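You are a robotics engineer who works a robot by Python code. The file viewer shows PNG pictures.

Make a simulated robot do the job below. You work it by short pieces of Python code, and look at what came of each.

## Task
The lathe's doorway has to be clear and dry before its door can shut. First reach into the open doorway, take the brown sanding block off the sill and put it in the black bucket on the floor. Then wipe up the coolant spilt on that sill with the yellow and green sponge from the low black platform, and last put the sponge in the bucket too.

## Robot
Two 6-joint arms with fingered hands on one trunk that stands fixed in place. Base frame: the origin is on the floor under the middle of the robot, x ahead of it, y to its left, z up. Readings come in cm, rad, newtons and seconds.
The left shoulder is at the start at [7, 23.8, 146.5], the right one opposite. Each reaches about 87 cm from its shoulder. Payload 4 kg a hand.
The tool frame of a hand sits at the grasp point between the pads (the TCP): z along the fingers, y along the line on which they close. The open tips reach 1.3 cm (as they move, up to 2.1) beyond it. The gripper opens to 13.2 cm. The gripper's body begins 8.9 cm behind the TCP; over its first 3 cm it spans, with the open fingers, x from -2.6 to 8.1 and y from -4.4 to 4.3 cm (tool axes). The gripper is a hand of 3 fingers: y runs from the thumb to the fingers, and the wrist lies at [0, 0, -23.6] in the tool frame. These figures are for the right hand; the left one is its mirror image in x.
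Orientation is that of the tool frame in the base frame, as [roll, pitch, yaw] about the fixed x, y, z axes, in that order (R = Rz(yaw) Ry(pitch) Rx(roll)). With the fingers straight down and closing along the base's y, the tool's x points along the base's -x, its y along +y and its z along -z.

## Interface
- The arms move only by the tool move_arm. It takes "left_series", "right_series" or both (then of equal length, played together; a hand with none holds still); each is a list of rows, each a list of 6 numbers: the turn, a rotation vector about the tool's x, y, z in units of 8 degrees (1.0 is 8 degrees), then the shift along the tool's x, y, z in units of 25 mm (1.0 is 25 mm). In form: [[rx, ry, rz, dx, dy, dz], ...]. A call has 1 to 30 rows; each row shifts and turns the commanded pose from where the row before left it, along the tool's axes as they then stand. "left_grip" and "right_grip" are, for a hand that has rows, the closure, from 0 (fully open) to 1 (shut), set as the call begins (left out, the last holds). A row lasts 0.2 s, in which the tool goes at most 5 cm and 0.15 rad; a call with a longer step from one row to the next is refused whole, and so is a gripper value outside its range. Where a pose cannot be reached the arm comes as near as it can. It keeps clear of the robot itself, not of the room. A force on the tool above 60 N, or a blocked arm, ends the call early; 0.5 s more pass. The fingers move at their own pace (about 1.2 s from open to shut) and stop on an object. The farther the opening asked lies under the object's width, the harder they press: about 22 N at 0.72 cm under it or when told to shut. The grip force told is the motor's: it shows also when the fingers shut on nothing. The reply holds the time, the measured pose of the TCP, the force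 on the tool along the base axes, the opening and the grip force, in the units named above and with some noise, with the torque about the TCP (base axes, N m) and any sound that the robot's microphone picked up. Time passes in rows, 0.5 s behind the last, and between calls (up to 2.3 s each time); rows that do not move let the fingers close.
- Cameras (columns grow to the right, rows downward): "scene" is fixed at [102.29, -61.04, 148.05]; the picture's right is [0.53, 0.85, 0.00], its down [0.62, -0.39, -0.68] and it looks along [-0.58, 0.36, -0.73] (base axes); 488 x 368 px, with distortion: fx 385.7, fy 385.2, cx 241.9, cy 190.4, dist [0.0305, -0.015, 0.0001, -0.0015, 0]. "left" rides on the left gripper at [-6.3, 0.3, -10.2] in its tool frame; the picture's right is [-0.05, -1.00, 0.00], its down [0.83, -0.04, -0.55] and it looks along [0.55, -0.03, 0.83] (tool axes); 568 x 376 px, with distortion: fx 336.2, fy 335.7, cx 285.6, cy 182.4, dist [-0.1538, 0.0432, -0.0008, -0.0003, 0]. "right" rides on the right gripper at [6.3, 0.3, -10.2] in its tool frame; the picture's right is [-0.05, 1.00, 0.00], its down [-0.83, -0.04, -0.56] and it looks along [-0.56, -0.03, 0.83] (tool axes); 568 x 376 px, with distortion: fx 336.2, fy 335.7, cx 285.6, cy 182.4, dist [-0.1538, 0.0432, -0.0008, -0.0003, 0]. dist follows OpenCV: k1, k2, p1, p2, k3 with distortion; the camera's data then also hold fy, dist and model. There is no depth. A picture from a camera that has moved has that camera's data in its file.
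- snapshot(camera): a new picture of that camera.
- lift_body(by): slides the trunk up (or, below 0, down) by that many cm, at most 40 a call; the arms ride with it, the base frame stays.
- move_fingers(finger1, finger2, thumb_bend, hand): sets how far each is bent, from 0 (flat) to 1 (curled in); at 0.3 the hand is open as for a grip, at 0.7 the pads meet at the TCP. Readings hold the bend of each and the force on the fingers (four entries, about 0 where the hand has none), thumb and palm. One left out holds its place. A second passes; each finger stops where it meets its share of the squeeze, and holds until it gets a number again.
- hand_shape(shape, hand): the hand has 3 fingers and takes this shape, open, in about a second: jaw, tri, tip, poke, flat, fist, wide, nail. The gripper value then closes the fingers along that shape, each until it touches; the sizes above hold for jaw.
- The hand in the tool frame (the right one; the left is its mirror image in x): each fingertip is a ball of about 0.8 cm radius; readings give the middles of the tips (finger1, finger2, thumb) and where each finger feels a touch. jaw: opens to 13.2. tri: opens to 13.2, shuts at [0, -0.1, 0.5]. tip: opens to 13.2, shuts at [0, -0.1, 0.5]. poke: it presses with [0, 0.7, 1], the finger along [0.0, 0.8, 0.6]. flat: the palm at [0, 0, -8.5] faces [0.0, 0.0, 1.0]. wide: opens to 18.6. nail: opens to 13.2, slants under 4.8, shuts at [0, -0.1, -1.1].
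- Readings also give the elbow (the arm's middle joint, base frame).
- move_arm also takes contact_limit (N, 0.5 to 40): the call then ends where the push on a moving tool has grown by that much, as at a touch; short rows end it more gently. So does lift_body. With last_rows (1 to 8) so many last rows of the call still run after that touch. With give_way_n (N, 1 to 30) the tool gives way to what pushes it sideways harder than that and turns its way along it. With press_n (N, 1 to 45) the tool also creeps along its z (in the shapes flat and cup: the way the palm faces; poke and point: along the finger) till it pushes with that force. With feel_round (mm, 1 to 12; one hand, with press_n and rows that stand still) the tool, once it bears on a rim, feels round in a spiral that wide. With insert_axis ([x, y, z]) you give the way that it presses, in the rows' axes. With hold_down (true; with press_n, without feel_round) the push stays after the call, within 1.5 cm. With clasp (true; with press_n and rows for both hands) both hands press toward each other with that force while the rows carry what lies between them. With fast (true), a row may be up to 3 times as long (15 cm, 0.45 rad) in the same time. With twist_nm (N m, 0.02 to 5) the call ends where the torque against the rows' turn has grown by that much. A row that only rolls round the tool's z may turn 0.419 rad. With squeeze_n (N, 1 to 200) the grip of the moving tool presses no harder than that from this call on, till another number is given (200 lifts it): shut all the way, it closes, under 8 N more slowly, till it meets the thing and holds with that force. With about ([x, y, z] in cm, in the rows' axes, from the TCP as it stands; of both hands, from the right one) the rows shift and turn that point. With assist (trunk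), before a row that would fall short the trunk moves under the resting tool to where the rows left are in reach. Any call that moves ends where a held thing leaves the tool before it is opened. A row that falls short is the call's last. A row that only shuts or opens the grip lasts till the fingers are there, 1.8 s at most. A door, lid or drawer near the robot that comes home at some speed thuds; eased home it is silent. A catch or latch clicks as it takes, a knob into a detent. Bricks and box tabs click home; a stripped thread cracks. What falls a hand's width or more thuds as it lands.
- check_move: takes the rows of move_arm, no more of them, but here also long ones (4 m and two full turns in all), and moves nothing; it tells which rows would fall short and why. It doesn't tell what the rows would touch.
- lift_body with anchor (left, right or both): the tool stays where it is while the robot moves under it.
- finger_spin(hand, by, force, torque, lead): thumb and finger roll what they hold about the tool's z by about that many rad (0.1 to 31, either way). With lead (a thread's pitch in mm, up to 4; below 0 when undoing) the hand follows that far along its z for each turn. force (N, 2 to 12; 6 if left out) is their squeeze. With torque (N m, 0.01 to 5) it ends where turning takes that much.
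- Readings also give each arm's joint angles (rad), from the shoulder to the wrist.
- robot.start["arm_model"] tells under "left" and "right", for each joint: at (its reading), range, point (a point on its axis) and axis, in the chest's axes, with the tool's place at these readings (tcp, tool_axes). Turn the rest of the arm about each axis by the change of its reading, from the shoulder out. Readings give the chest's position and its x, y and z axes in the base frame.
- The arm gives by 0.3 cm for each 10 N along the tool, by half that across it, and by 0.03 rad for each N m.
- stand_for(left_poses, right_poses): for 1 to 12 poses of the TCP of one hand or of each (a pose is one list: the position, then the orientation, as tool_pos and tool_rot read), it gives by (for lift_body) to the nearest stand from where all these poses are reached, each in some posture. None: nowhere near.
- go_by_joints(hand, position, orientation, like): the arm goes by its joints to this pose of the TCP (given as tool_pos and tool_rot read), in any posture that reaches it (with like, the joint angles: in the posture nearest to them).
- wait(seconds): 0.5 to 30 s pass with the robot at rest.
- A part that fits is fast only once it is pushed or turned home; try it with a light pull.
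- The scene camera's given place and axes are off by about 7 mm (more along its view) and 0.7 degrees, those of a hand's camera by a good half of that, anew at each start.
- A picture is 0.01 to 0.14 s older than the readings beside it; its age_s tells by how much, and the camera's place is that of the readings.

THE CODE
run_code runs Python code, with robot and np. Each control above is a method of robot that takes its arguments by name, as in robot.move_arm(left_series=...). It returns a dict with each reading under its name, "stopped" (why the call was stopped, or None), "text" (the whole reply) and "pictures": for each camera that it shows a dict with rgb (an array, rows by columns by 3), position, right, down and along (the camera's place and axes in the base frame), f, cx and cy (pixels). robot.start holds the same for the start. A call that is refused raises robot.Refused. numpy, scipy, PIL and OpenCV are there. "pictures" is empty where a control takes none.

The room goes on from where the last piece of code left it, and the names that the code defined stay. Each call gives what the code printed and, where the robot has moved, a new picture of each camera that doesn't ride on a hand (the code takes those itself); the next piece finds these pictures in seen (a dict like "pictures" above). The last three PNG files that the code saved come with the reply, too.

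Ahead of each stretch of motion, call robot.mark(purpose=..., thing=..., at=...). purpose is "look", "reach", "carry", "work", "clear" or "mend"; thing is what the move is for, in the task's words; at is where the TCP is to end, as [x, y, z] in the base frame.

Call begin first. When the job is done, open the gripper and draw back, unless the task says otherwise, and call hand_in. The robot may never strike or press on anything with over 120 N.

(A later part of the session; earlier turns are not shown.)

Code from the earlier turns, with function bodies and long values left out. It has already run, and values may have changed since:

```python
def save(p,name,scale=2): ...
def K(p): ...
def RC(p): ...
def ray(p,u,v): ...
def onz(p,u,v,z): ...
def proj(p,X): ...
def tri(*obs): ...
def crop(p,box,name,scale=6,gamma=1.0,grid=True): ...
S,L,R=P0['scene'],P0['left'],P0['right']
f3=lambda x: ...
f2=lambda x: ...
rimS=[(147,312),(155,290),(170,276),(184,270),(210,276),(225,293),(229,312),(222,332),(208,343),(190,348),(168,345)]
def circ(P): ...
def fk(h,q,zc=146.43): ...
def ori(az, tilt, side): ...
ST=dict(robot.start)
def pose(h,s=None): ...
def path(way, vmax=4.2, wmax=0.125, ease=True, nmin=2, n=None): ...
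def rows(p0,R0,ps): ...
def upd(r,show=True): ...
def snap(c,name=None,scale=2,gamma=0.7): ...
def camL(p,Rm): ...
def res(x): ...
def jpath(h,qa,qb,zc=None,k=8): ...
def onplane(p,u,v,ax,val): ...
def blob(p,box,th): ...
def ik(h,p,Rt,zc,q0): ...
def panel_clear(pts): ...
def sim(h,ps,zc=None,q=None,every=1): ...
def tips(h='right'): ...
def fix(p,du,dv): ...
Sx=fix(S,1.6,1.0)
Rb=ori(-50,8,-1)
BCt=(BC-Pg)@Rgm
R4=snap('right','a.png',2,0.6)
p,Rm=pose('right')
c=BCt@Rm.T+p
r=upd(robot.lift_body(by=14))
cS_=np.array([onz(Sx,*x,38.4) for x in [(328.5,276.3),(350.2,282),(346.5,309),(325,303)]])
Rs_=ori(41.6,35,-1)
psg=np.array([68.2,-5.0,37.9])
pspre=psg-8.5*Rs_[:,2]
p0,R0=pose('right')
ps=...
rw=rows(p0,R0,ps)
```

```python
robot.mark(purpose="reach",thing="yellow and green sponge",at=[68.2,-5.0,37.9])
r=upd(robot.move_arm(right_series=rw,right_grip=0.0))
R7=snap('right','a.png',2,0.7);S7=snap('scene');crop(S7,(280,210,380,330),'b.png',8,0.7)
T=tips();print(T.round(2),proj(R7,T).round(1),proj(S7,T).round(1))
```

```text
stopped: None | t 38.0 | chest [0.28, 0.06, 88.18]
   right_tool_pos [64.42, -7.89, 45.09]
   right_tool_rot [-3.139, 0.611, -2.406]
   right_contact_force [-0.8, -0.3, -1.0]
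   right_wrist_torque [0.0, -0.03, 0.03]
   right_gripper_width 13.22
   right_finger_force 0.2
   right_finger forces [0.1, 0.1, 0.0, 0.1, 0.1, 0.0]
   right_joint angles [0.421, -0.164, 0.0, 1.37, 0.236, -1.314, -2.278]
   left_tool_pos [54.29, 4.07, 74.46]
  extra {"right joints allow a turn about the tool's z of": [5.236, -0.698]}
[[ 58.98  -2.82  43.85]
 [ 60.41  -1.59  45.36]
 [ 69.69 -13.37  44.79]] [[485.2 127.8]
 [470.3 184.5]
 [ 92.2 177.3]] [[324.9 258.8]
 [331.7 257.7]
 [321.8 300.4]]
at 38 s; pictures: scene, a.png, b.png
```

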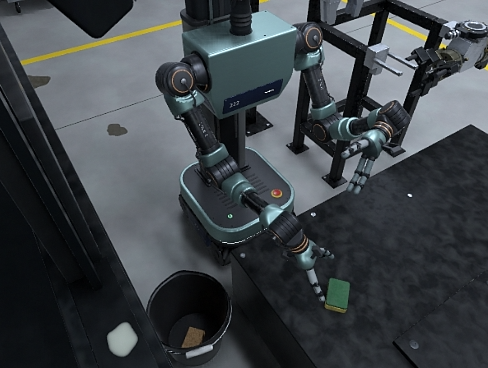

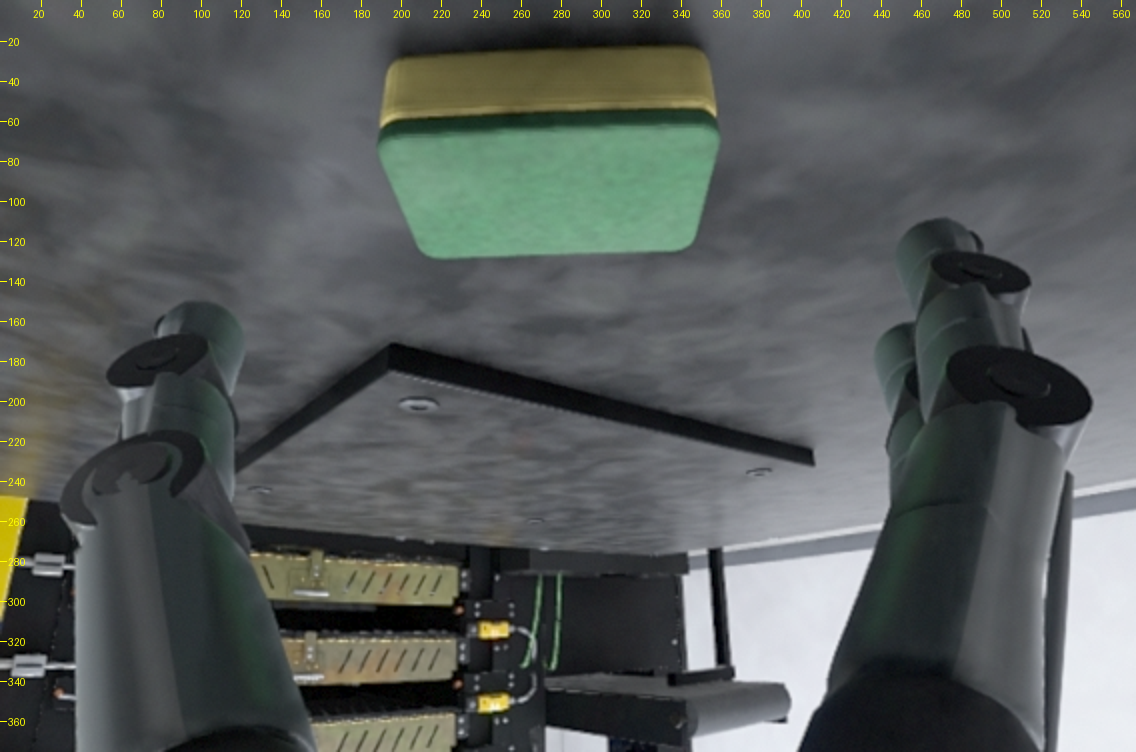

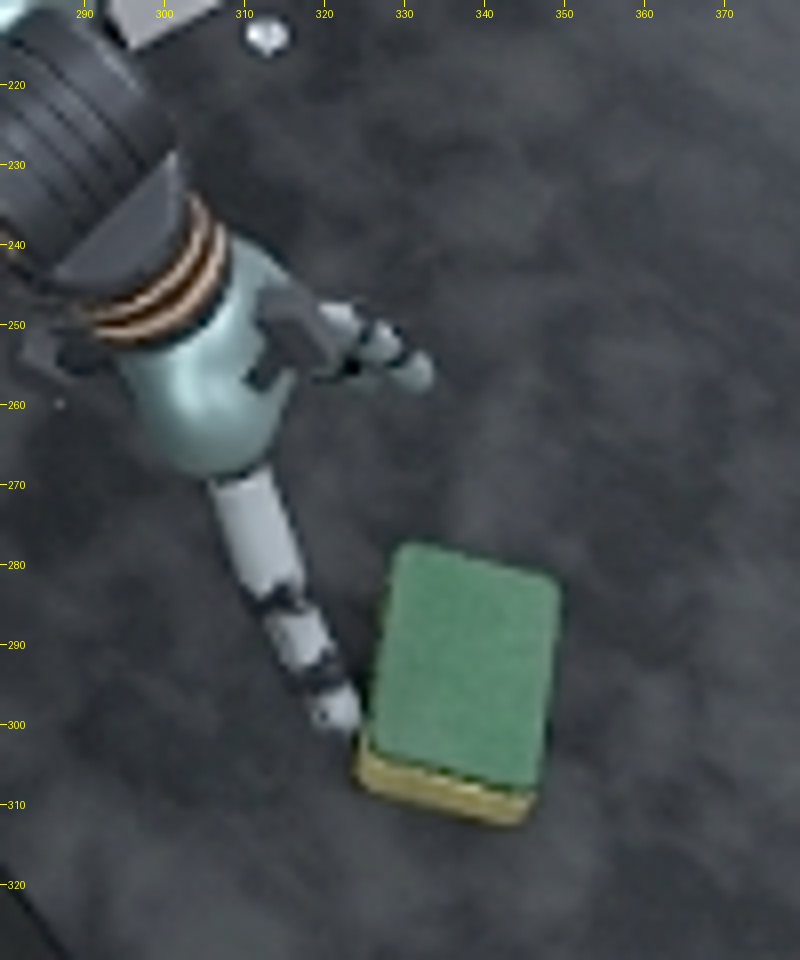

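```python
Sy=fix(S,-0.1,-1.7)
cs_=[((328.5,276.3),(361,60),(369.3,183)),((350.2,282),(345,123.5),(383.8,197.3)),((346.5,309),(211,129.5),(356,216.8)),((325,303),(186,68),(342,203))]
C=[]
for a,b,c in cs_:
    X,e=tri((Sy,*a),(R7,*b));C.append(X);print(X,e,tri((R,*c),(R7,*b)))
C=np.array(C);print(C.mean(0),[np.linalg.norm(C[i]-C[i-1]).round(2) for i in range(4)],np.degrees(np.arctan2(*(C[2]+C[3]-C[0]-C[1])[[1,0]])))
n=np.array([np.cos(np.radians(41.6)),np.sin(np.radians(41.6)),0])
def onpl(p,u,v,X0,n):
    o,d=ray(p,u,v);return o+d*((X0-o)@n)/(d@n)
X0=(C[0]+C[3])/2
print('near face: top',onpl(R7,273,64,X0,n).round(2),'yellow top',onpl(R7,273,56,X0,n).round(2),'bottom',onpl(R7,273,24,X0,n).round(2))
print('plate corner',tri((Sy,f3(1180),f3(1028)),(R7,195,185)),'bolt',tri((Sy,f3(1242),f3(1033)),(R7,208,201)))
```

```text
[63.07 -3.85 38.69] [0.17, 0.17] (array([63.12, -3.86, 38.4 ]), [0.12, 0.12])
[68.11  0.86 38.14] [0.23, 0.23] (array([68.11,  0.6 , 38.07]), [0.03, 0.03])
[74.11 -6.15 38.13] [0.01, 0.01] (array([74.04, -6.43, 38.32]), [0.23, 0.23])
[ 69.22 -10.28  38.17] [0.08, 0.08] (array([ 68.49, -10.69,  38.99]), [0.21, 0.21])
[68.6275 -4.855  38.2825] [np.float64(8.91), np.float64(6.92), np.float64(9.23), np.float64(6.4)] -47.88585552338105
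near face: top [66.12 -7.03 38.48] yellow top [66.11 -7.03 37.96] bottom [66.1  -7.01 35.73]
plate corner (array([88.25, -0.86, 36.52]), [0.12, 0.12]) bolt (array([91.84,  3.03, 36.93]), [0.34, 0.34])
at 38 s; pictures: none, as the robot has not moved
```

```python
TILT=33
Rs_=ori(42,TILT,-1);psg=np.array([68.3,-5.15,37.8])
robot.mark(purpose="reach",thing="yellow and green sponge",at=[float(v) for v in psg])
p0,R0=pose('right');ps=path([(p0,R0),(psg,Rs_)],vmax=2.0)
r=upd(robot.move_arm(right_series=rows(p0,R0,ps)))
print(tips().round(2))
R8=snap('right','a.png',2,0.7)
```

```text
stopped: None | t 39.7 | chest [0.3, 0.07, 88.18]
   right_tool_pos [68.3, -5.24, 37.75]
   right_tool_rot [3.135, 0.576, -2.419]
   right_contact_force [-0.5, 0.0, -0.4]
   right_wrist_torque [-0.02, 0.03, -0.04]
   right_gripper_width 13.22
   right_finger_force 0.1
   right_finger forces [0.0, 0.0, 0.0, 0.1, 0.0, 0.0]
   right_joint angles [0.623, -0.18, 0.0, 0.822, 0.234, -0.995, -2.306]
   left_tool_pos [54.3, 4.07, 74.46]
  extra {"right joints allow a turn about the tool's z of": [5.236, -0.698]}
[[ 62.86  -0.15  36.59]
 [ 64.35   1.09  38.03]
 [ 73.52 -10.77  37.38]]
at 40 s; pictures: scene, a.png
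```

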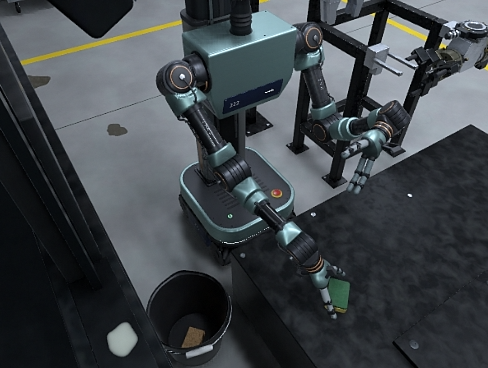

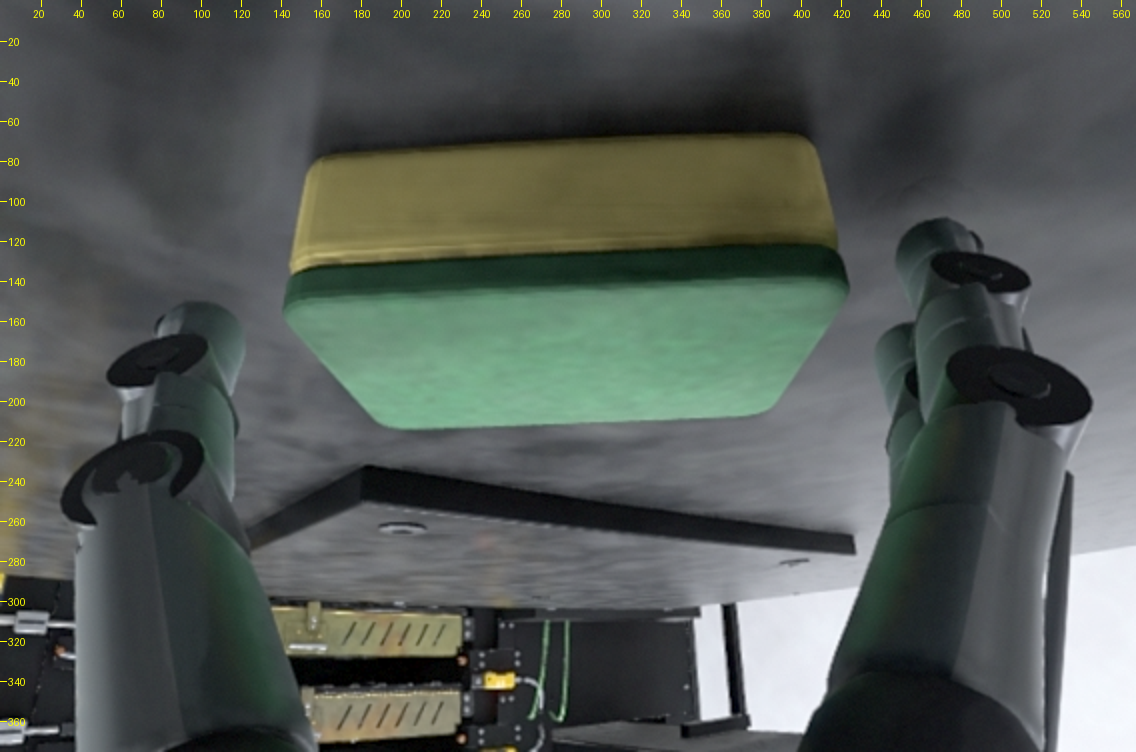

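```python
for nme,a,b in[('near top',(274,64),(283,141)),('near bottom',(273,24),(281,70)),('far top',(278,127),(288,211)),('plate',(195,185),(182,249)),('plate bot',(196,171),(183,232))]: print(nme,tri((R7,*a),(R8,*b)))
print(onpl(R8,283,141,X0,n).round(2),onpl(R8,281,70,X0,n).round(2))
```

```text
near top (array([66.97, -6.41, 37.57]), [0.09, 0.09])
near bottom (array([66.56, -6.74, 35.18]), [0.07, 0.07])
far top (array([71.63, -2.42, 37.8 ]), [0.06, 0.06])
plate (array([88.69, -0.63, 36.38]), [0.08, 0.08])
plate bot (array([88.05, -0.92, 34.99]), [0.07, 0.07])
[66.21 -7.14 38.19] [66.21 -7.13 35.67]
at 40 s; pictures: none, as the robot has not moved
```

```python
r=upd(robot.move_arm(right_series=[[0]*6],right_grip=1.0,squeeze_n=14))
print(tips().round(2))
R9=snap('right','a.png',2,0.7)
```

```text
stopped: None | t 42.0 | chest [0.29, 0.07, 88.18]
   right_tool_pos [68.29, -5.26, 37.78]
   right_tool_rot [3.137, 0.576, -2.419]
   right_contact_force [-0.3, 0.5, 0.1]
   right_wrist_torque [0.05, -0.01, 0.02]
   right_gripper_width 8.39
   right_finger_force 0.1
   right_finger forces [0.1, 0.1, 0.0, 0.1, 0.0, 0.0]
   right_joint angles [0.623, -0.18, 0.0, 0.826, 0.232, -0.997, -2.306]
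   left_tool_pos [54.3, 4.08, 74.45]
  extra {'left_mean force': [-0.04, -0.06, -0.2], 'right_mean force': [0.0, 0.04, 0.13], "right joints allow a turn about the tool's z of": [5.236, -0.698]}
[[64.5  -2.04 36.78]
 [66.15 -0.93 37.98]
 [71.97 -9.17 37.44]]
at 42 s; pictures: scene, a.png
```

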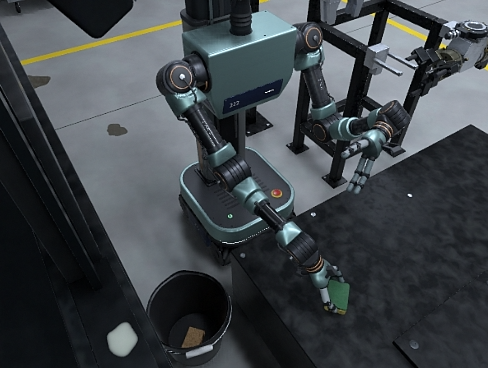

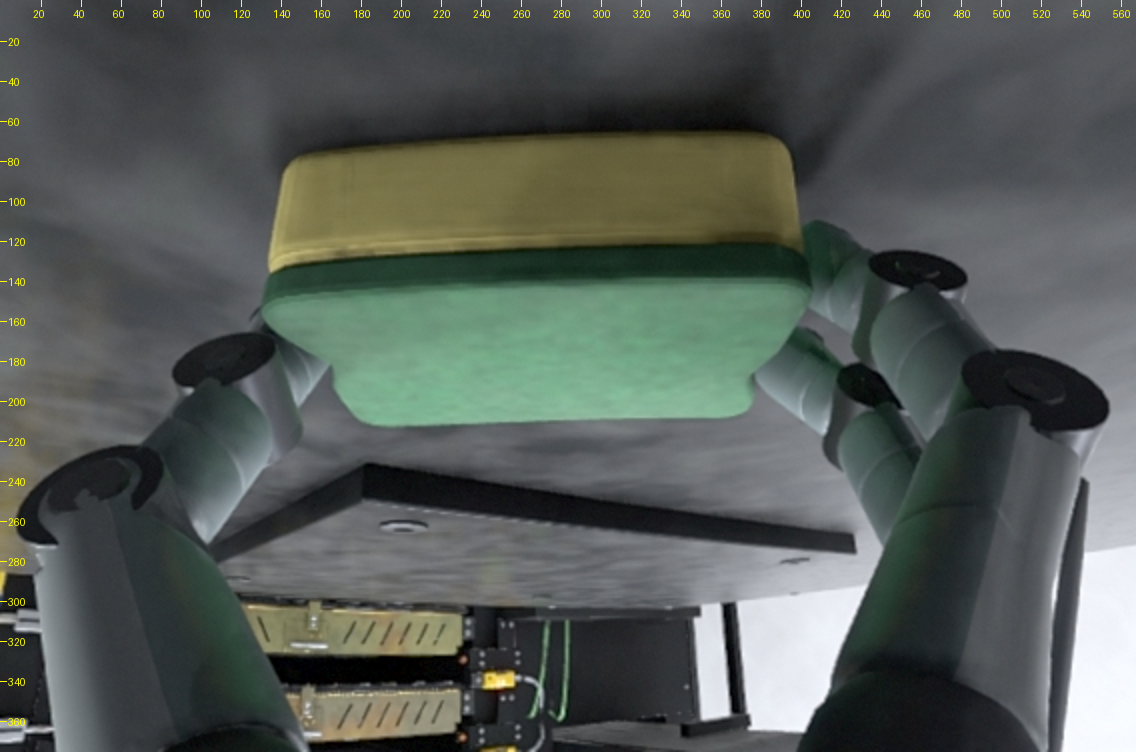

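```python
print(r['text'])
r=upd(robot.wait(seconds=0.5))
print(ST['right_bend'],tips().round(2))
R9=snap('right','a.png',2,0.7)
```

```text
clock: 42.0
left_tool_pos: [54.3, 4.08, 74.45]
left_tool_rot: [-1.833, 0.234, -2.908]
left_contact_force: [-0.9, -0.2, -0.4]
left_mean force: [-0.04, -0.06, -0.2]
left_wrist_torque: [-0.01, -0.02, 0.0]
left_gripper_width: 13.18
left_finger_force: 0.0
left_shape: jaw
left_bend: [0.3, 0.3, 0.3]
left_finger forces: [0.0, 0.0, 0.0, 0.1, 0.0, 0.0]
left_fingertips: [[-1.19, 7.42, 0.52], [1.23, 7.42, 0.48], [0.0, -7.54, 0.4]]
left_joint angles: [0.429, 0.089, 0.0, 1.925, 1.265, -1.52, 2.162]
left_elbow: [23.11, 26.81, 60.09]
right_tool_pos: [68.29, -5.26, 37.78]
right_tool_rot: [3.137, 0.576, -2.419]
right_contact_force: [-0.3, 0.5, 0.1]
right_mean force: [0.0, 0.04, 0.13]
right_wrist_torque: [0.05, -0.01, 0.02]
right_gripper_width: 8.39
right_finger_force: 0.1
right_shape: jaw
right_bend: [0.45, 0.46, 0.43]
right_finger forces: [0.1, 0.1, 0.0, 0.1, 0.0, 0.0]
right_fingertips: [[1.14, 4.92, 0.48], [-1.16, 4.66, 0.54], [0.04, -5.37, 0.35]]
right_joint angles: [0.623, -0.18, 0.0, 0.826, 0.232, -0.997, -2.306]
right_elbow: [27.9, -17.88, 64.31]
right joints allow a turn about the tool's z of: [5.236, -0.698]
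trunk travel left (down, up): [-33.0, 61.0]
chest position: [0.29, 0.07, 88.18]
chest axes: [[1.0, 0.0, -0.0029], [0.0, 1.0, -0.0003], [0.0029, 0.0003, 1.0]]
stopped: None | t 42.5 | chest [0.29, 0.07, 88.18]
   right_tool_pos [68.29, -5.26, 37.79]
   right_tool_rot [3.137, 0.576, -2.419]
   right_contact_force [-0.5, 0.8, 0.9]
   right_wrist_torque [-0.01, -0.01, -0.03]
   right_gripper_width 7.75
   right_finger_force 1.1
   right_finger forces [0.1, 0.0, 0.1, 0.0, 0.1, 0.1]
   right_joint angles [0.623, -0.18, 0.0, 0.826, 0.232, -0.997, -2.306]
   left_tool_pos [54.3, 4.08, 74.45]
  extra {'left_mean force': [0.24, -0.27, -0.89], 'right_mean force': [0.13, 0.19, 0.9]}
[0.46, 0.48, 0.46] [[64.7  -2.22 36.73]
 [66.32 -1.21 38.04]
 [71.81 -8.99 37.52]]
at 43 s; pictures: scene, a.png
```

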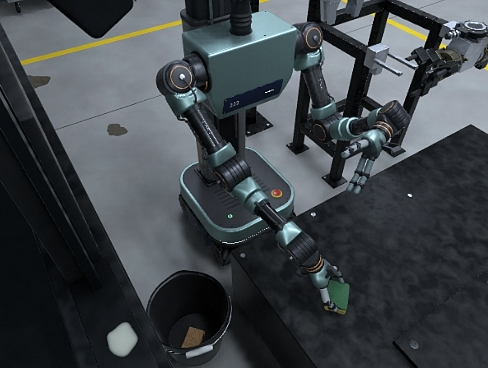

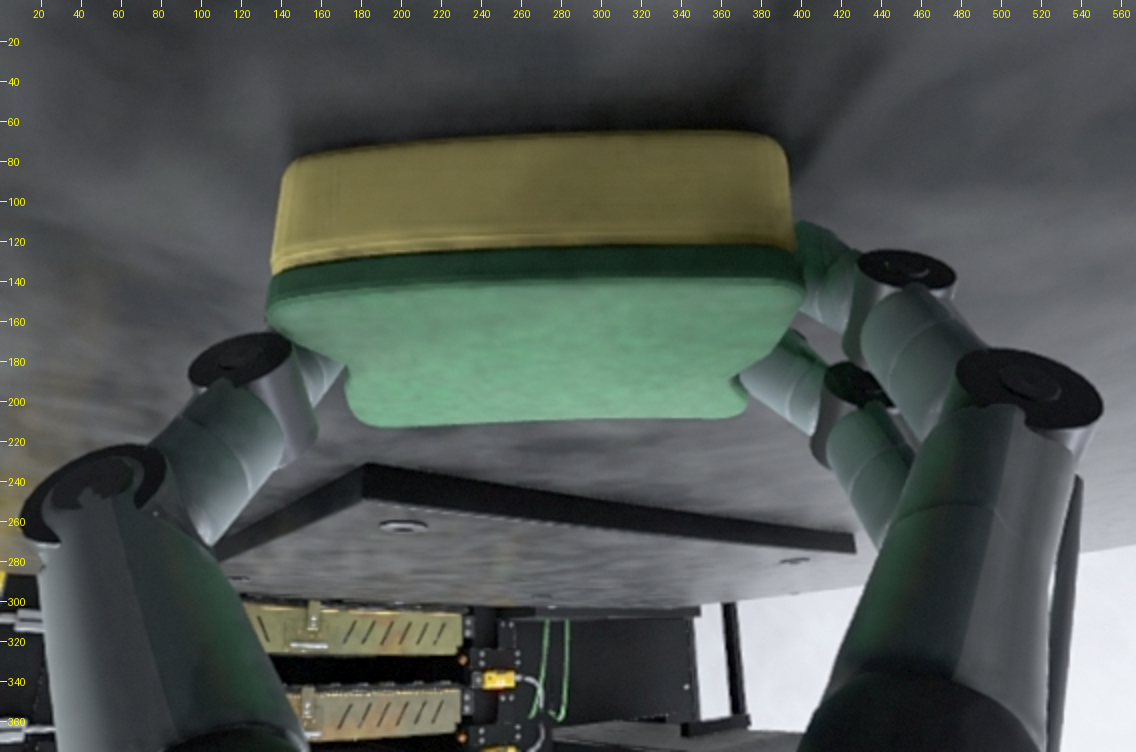

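```python
r=upd(robot.wait(seconds=1.0))
print(ST['right_bend'],tips().round(2))
R9=snap('right','a.png',2,0.7)
```

```text
stopped: None | t 43.5 | chest [0.25, 0.07, 88.18]
   right_tool_pos [68.28, -5.22, 38.03]
   right_tool_rot [3.139, 0.58, -2.42]
   right_contact_force [0.0, -0.1, 3.9]
   right_wrist_torque [-0.03, -0.01, -0.05]
   right_gripper_width 5.04
   right_finger_force 13.9
   right_finger forces [0.0, 0.0, 0.0, 0.1, 0.0, 0.0]
   right_joint angles [0.621, -0.18, 0.0, 0.829, 0.232, -0.998, -2.306]
   left_tool_pos [54.28, 4.08, 74.47]
  extra {'left_mean force': [0.12, -0.2, -0.03], 'right_mean force': [-0.05, 0.13, 1.98]}
[0.55, 0.57, 0.54] [[65.43 -3.1  36.96]
 [67.26 -2.27 38.36]
 [70.65 -7.68 37.72]]
at 44 s; pictures: scene, a.png
```

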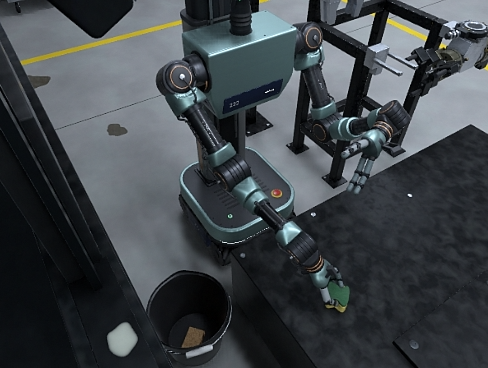

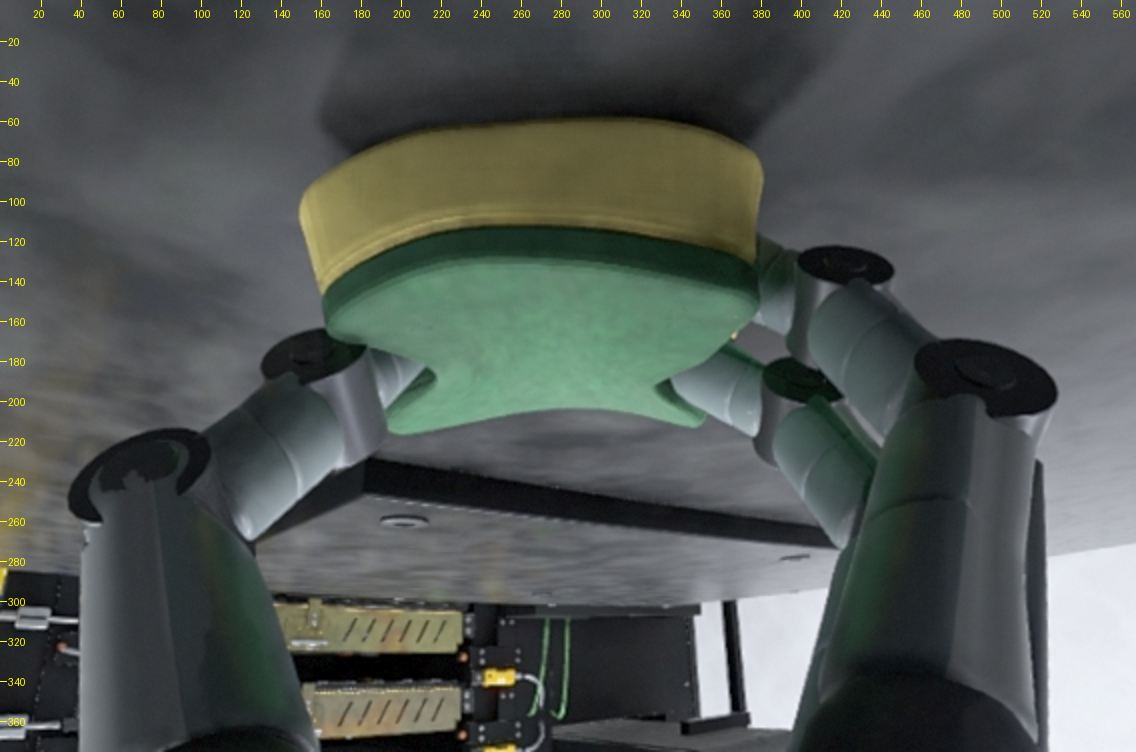

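```python
robot.mark(purpose="carry",thing="yellow and green sponge to the sill",at=[64.0,-64.6,83.0])
r=upd(robot.move_arm(right_series=[[0]*6],right_grip=0.52))
R10=snap('right','a.png',2,0.7)
if r['right_finger_force']>3:
    r=upd(robot.lift_body(by=14))
    R11=snap('right','b.png',2,0.7)
```

```text
stopped: None | t 45.2 | chest [0.29, 0.07, 88.18]
   right_tool_pos [68.27, -5.26, 38.02]
   right_tool_rot [3.138, 0.576, -2.42]
   right_contact_force [-0.3, -0.7, 0.4]
   right_wrist_torque [0.03, 0.01, 0.01]
   right_gripper_width 6.91
   right_finger_force 13.5
   right_finger forces [0.0, 0.0, 0.1, 0.0, 0.1, 0.1]
   right_joint angles [0.621, -0.18, 0.0, 0.831, 0.232, -1.004, -2.304]
   left_tool_pos [54.3, 4.07, 74.47]
  extra {'left_mean force': [-0.3, -0.05, -0.19], 'right_mean force': [-0.38, 0.03, 3.41], "right joints allow a turn about the tool's z of": [5.236, -0.698]}
stopped: None | t 47.9 | chest [0.34, 0.01, 102.0]
   right_tool_pos [68.43, -5.26, 51.89]
   right_tool_rot [3.138, 0.576, -2.42]
   right_contact_force [-1.3, 0.4, 0.0]
   right_wrist_torque [0.03, 0.0, 0.02]
   right_gripper_width 5.99
   right_finger_force 0.3
   right_finger forces [0.0, 0.0, 0.0, 0.0, 0.0, 0.0]
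   right_joint angles [0.623, -0.18, 0.0, 0.829, 0.232, -1.002, -2.304]
   left_tool_pos [54.52, 4.05, 88.35]
at 48 s; pictures: scene, a.png, b.png
```

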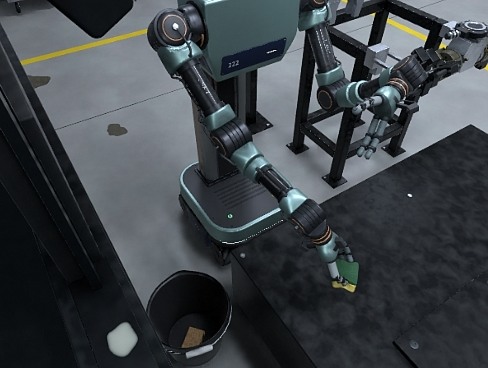

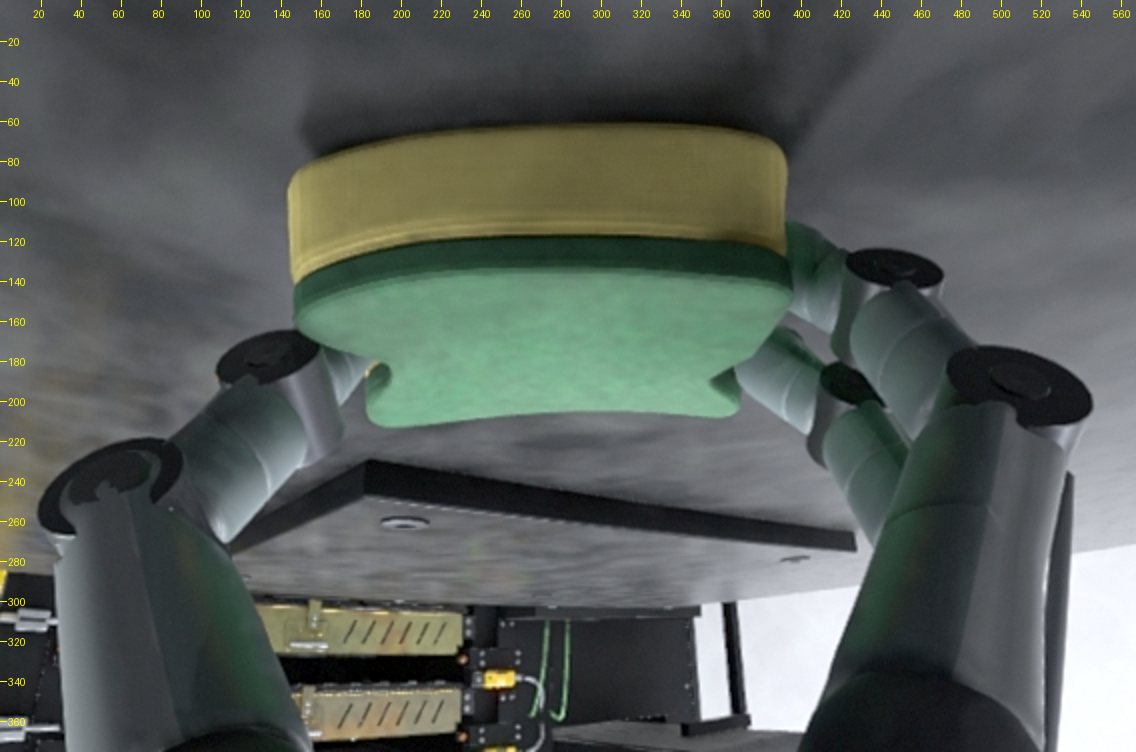

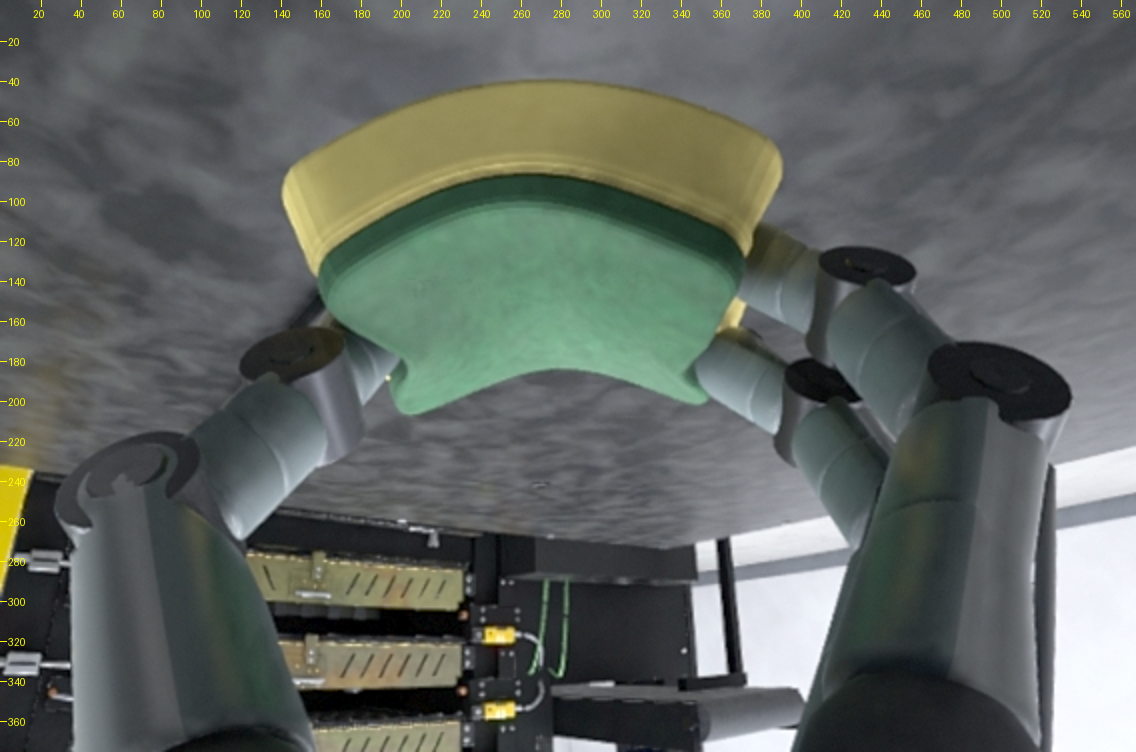

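```python
p0,R0=pose('right')
pw0=np.array([63.6,-64.7,83.6]);Rw0=ori(-56,TILT,-1)
ps=path([(p0,R0),(np.array([66,-22,65.]),ori(12,TILT,-1)),(np.array([64,-41,79.]),ori(-26,TILT,-1)),(np.array([63.8,-54,84.3]),ori(-48,TILT,-1)),(pw0,Rw0)],vmax=3.6,wmax=0.11)
q=sim('right',ps,every=3)
rw=rows(p0,R0,ps);print(len(rw),robot.check_move(right_series=rw)['text'])
for x,az in[(63.5,-56),(67,-51),(70,-46),(70.5,-42),(71,-40)]: q=sim('right',[(np.array([x,-64.7,79.9]),ori(az,TILT,-1))],None,q)
```

```text
0 [68.2 -6.5 52.9] q [ 0.59 -0.17  0.91  0.22 -1.04 -2.26] err 0.00 elb [ 27. -18.  78.] wr [ 58. -15.  73.] panel 18
3 [ 67.  -14.4  59.2] q [ 0.46 -0.09  1.33  0.15 -1.27 -2.  ] err 0.00 elb [ 24. -21.  75.] wr [ 55. -20.  79.] panel 18
6 [ 65.9 -22.9  65.7] q [ 0.45  0.04  1.58  0.14 -1.45 -1.73] err 0.00 elb [ 24. -25.  74.] wr [ 53. -25.  86.] panel 18
9 [ 64.8 -31.2  72.4] q [ 0.5   0.19  1.7   0.13 -1.63 -1.45] err 0.00 elb [ 25. -30.  76.] wr [ 52. -30.  92.] panel 18
12 [ 64.  -40.   78.4] q [ 0.62  0.36  1.69  0.13 -1.77 -1.22] err 0.00 elb [ 27. -35.  79.] wr [ 52. -35.  98.] panel 18
15 [ 63.9 -49.5  83.4] q [ 0.78  0.49  1.52  0.11 -1.82 -1.07] err 0.00 elb [ 29. -39.  84.] wr [ 54. -41. 103.] panel 18
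18 [ 63.7 -60.1  84.2] q [ 0.9   0.61  1.23  0.09 -1.7  -1.02] err 0.00 elb [ 29. -42.  88.] wr [ 56. -50. 104.] panel 18
20 [ 63.6 -64.7  83.6] q [ 0.97  0.65  1.06  0.08 -1.61 -1.04] err 0.00 elb [ 30. -43.  90.] wr [ 56. -54. 103.] panel 18
21 every row is in reach
right fingertips at the last pose, as now bent (base frame): [[66.3, -62.0, 82.5], [67.1, -63.8, 83.8], [60.2, -67.2, 83.2]]
0 [ 63.5 -64.7  79.9] q [ 0.89  0.65  1.06  0.1  -1.55 -1.  ] err 0.00 elb [ 29. -43.  88.] wr [ 56. -54. 100.] panel 18
0 [ 67.  -64.7  79.9] q [ 1.03  0.59  0.85  0.06 -1.42 -1.12] err 0.00 elb [ 31. -42.  91.] wr [ 59. -55. 100.] panel 18
0 [ 70.  -64.7  79.9] q [ 1.19  0.55  0.58  0.01 -1.27 -1.24] err 0.00 elb [ 33. -41.  95.] wr [ 61. -55. 100.] panel 17
0 [ 70.5 -64.7  79.9] q [ 1.21  0.56  0.54  0.05 -1.24 -1.32] err 0.00 elb [ 33. -41.  95.] wr [ 61. -56. 100.] panel 17
0 [ 71.  -64.7  79.9] q [ 1.25  0.56  0.47  0.05 -1.2  -1.37] err 0.00 elb [ 34. -41.  96.] wr [ 61. -56. 100.] panel 16
at 48 s; pictures: scene
```

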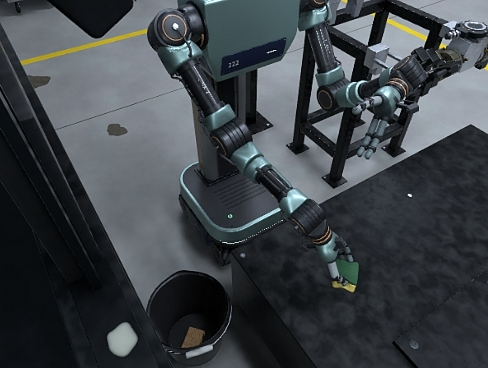

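```python
r=upd(robot.move_arm(right_series=rw))
R12=snap('right','a.png',2,0.7);L4=snap('left');crop(L4,(290,0,470,130),'b.png',6,0.6);S8=snap('scene');crop(S8,(40,210,220,368),'c.png',6,0.6)
```

```text
stopped: None | t 52.6 | chest [0.33, -0.13, 102.16]
   right_tool_pos [63.69, -65.0, 83.62]
   right_tool_rot [-3.141, 0.575, 2.162]
   right_contact_force [0.3, 0.0, -1.3]
   right_wrist_torque [-0.03, 0.01, -0.02]
   right_gripper_width 5.99
   right_finger_force 0.0
   right_finger forces [0.0, 0.0, 0.0, 0.0, 0.0, 0.0]
   right_joint angles [0.965, 0.656, 0.0, 1.068, 0.086, -1.611, -1.033]
   left_tool_pos [54.43, 3.95, 88.43]
  extra {"right joints allow a turn about the tool's z of": [4.014, -1.92]}
at 53 s; pictures: scene, a.png, b.png, c.png
```

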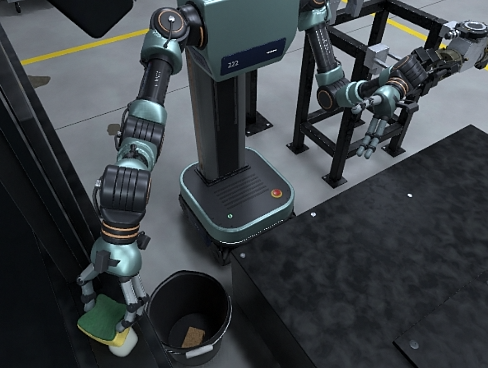

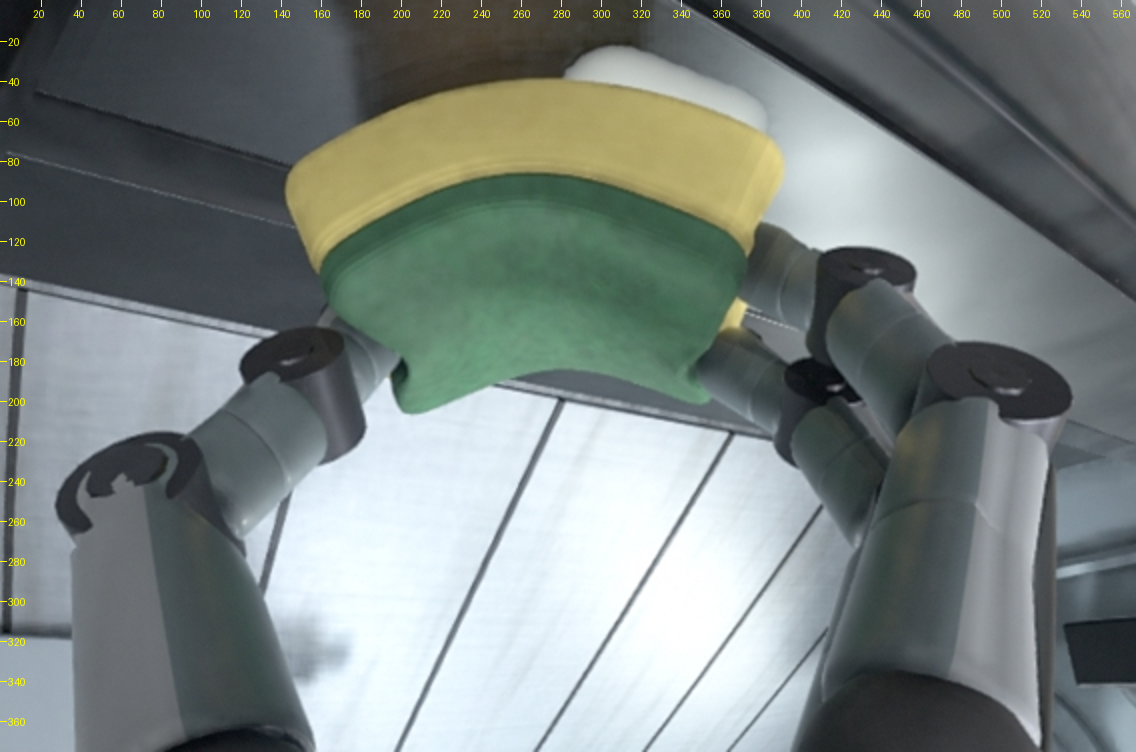

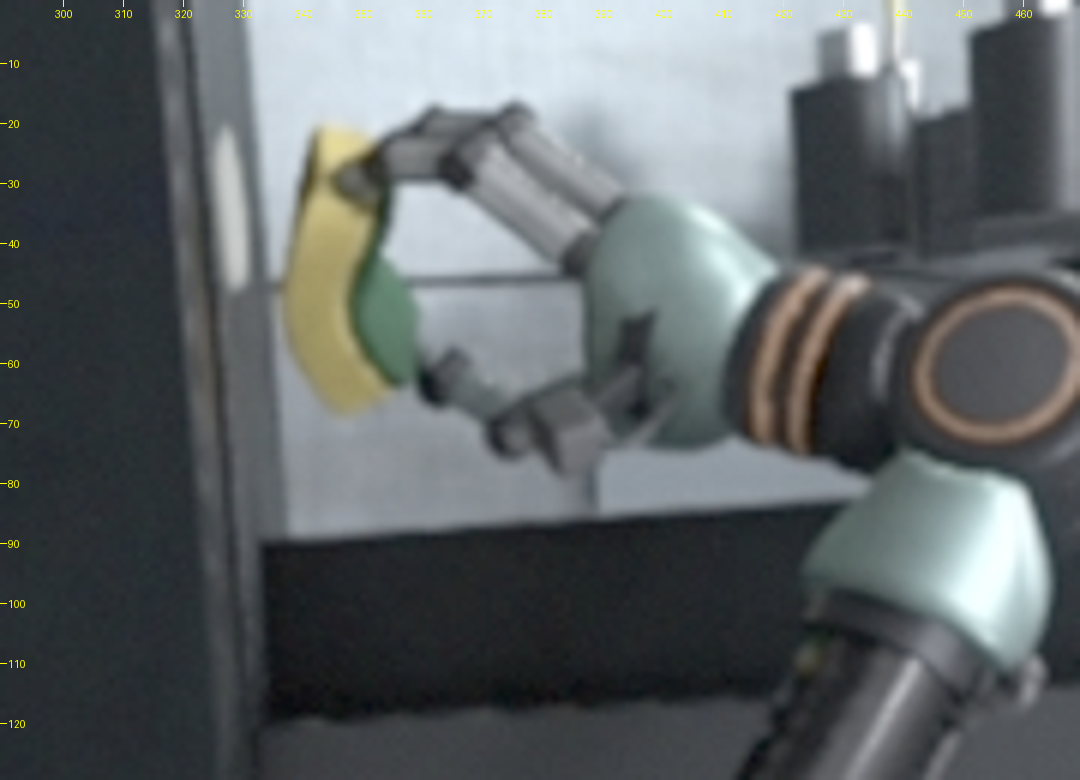

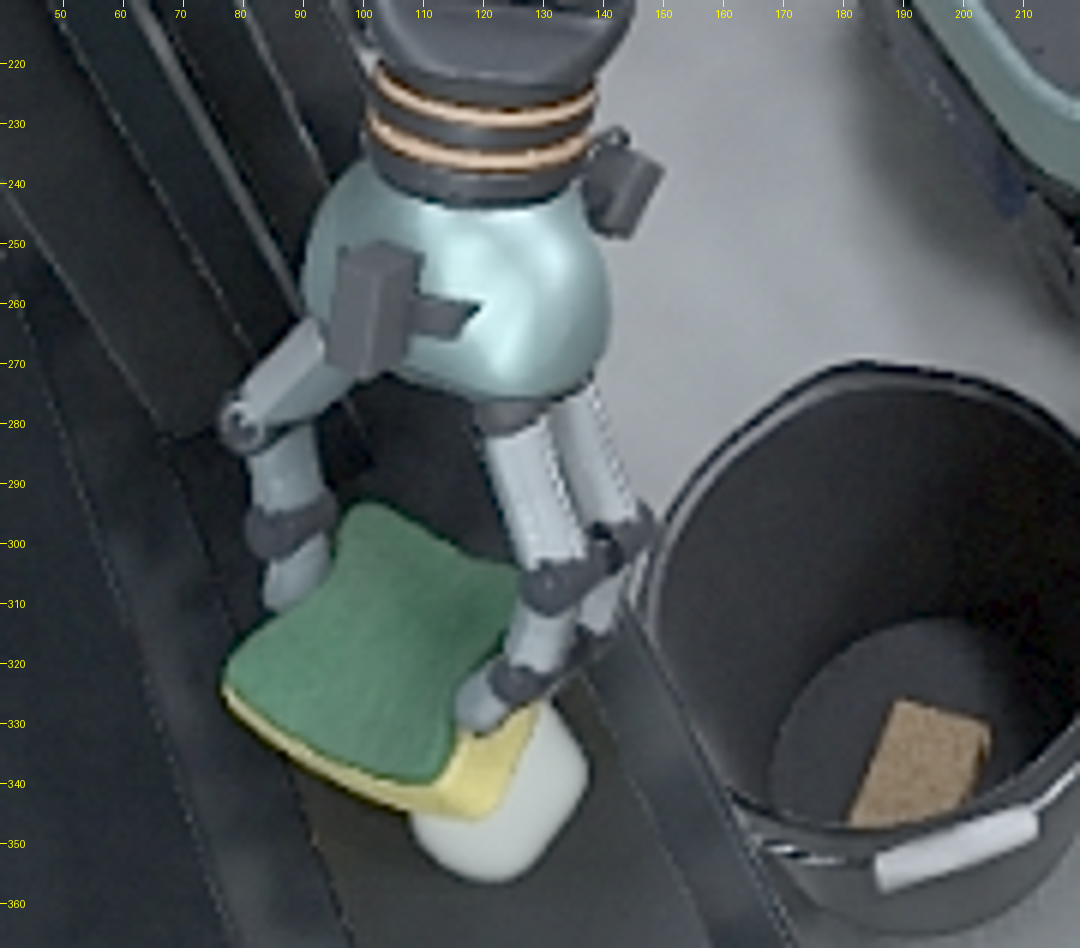

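```python
robot.mark(purpose="work",thing="wipe the coolant on the sill with the sponge",at=[63.0,-64.6,80.0])
p0,R0=pose('right')
ps=path([(p0,R0),(np.array([63.0,-64.6,79.9]),ori(-57,TILT,-1))],vmax=0.5,ease=False)
r=upd(robot.move_arm(right_series=rows(p0,R0,ps),contact_limit=4))
print(tips().round(2))
def views():
    global Rn,Ln,Sn
    Rn=snap('right','a.png',2,0.7);Ln=snap('left');crop(Ln,(290,0,470,130),'b.png',5,0.6);Sn=snap('scene');crop(Sn,(40,230,220,368),'c.png',6,0.6)
views()
```

```text
stopped: stopped in row 8 (right hand): the force on the tool changed by as much as was asked; the commanded pose now lies on the row's line, as far along as the tool got | t 54.8 | chest [0.3, -0.1, 102.16]
   right_tool_pos [62.9, -64.49, 80.59]
   right_tool_rot [3.135, 0.575, 2.152]
   right_contact_force [0.8, 0.0, 2.0]
   right_wrist_torque [-0.05, -0.01, 0.01]
   right_gripper_width 6.28
   right_finger_force 0.1
   right_finger forces [0.1, 0.1, 0.0, 0.1, 0.1, 0.0]
   right_joint angles [0.867, 0.668, 0.0, 1.124, 0.127, -1.583, -0.979]
   left_tool_pos [54.42, 3.97, 88.44]
  extra {"right joints allow a turn about the tool's z of": [3.84, -1.92], 'stopped in row 8 (right hand)': "the force on the tool changed by as much as was asked; the commanded pose now lies on the row's line, as far along as the tool got"}
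[[ 65.89 -61.76  79.54]
 [ 66.72 -63.54  80.74]
 [ 59.59 -66.87  80.22]]
at 55 s; pictures: scene, a.png, b.png, c.png
```

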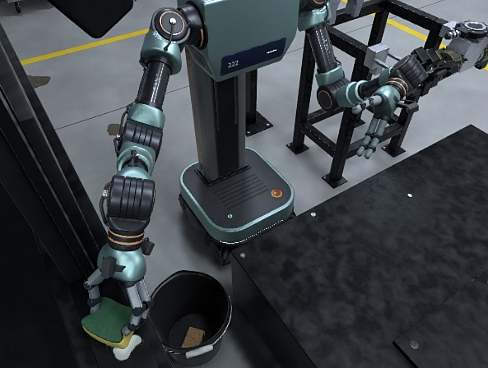

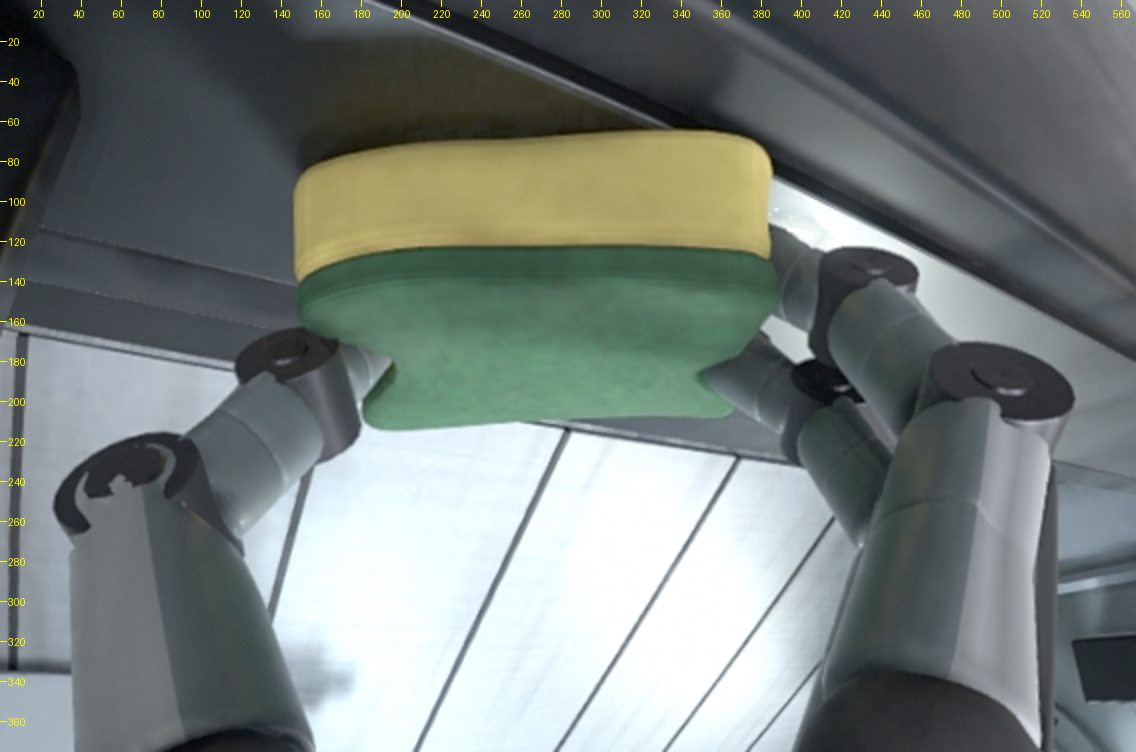

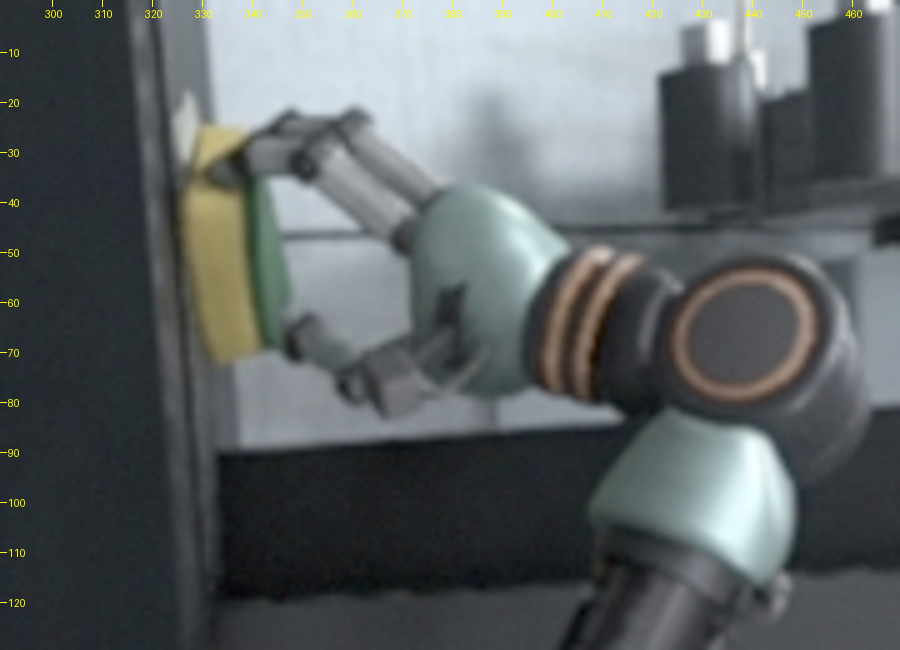

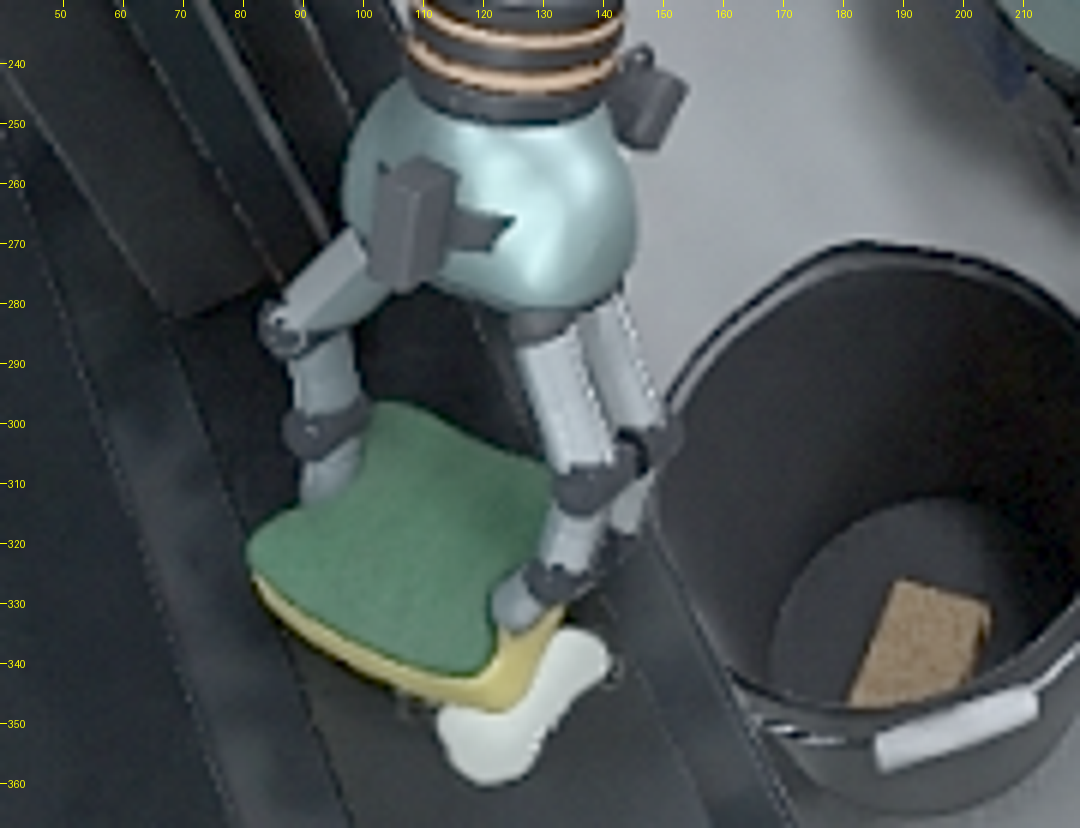

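```python
robot.mark(purpose="work",thing="wipe the coolant on the sill with the sponge",at=[67.0,-64.2,80.4])
p0,R0=pose('right')
ps=path([(p0,R0),(np.array([67.0,-64.2,80.4]),ori(-52,TILT,-1))],vmax=0.45,ease=False)
r=upd(robot.move_arm(right_series=rows(p0,R0,ps)))
views()
```

```text
stopped: None | t 57.5 | chest [0.28, -0.08, 102.16]
   right_tool_pos [67.06, -64.23, 80.27]
   right_tool_rot [-3.136, 0.573, 2.232]
   right_contact_force [-1.3, -0.1, 2.5]
   right_wrist_torque [-0.02, 0.06, 0.01]
   right_gripper_width 6.3
   right_finger_force 0.1
   right_finger forces [0.0, 0.0, 0.0, 0.0, 0.1, 0.1]
   right_joint angles [1.03, 0.586, 0.0, 0.874, 0.038, -1.456, -1.094]
   left_tool_pos [54.4, 3.99, 88.46]
  extra {"right joints allow a turn about the tool's z of": [4.014, -1.92]}
at 57 s; pictures: scene, a.png, b.png, c.png
```

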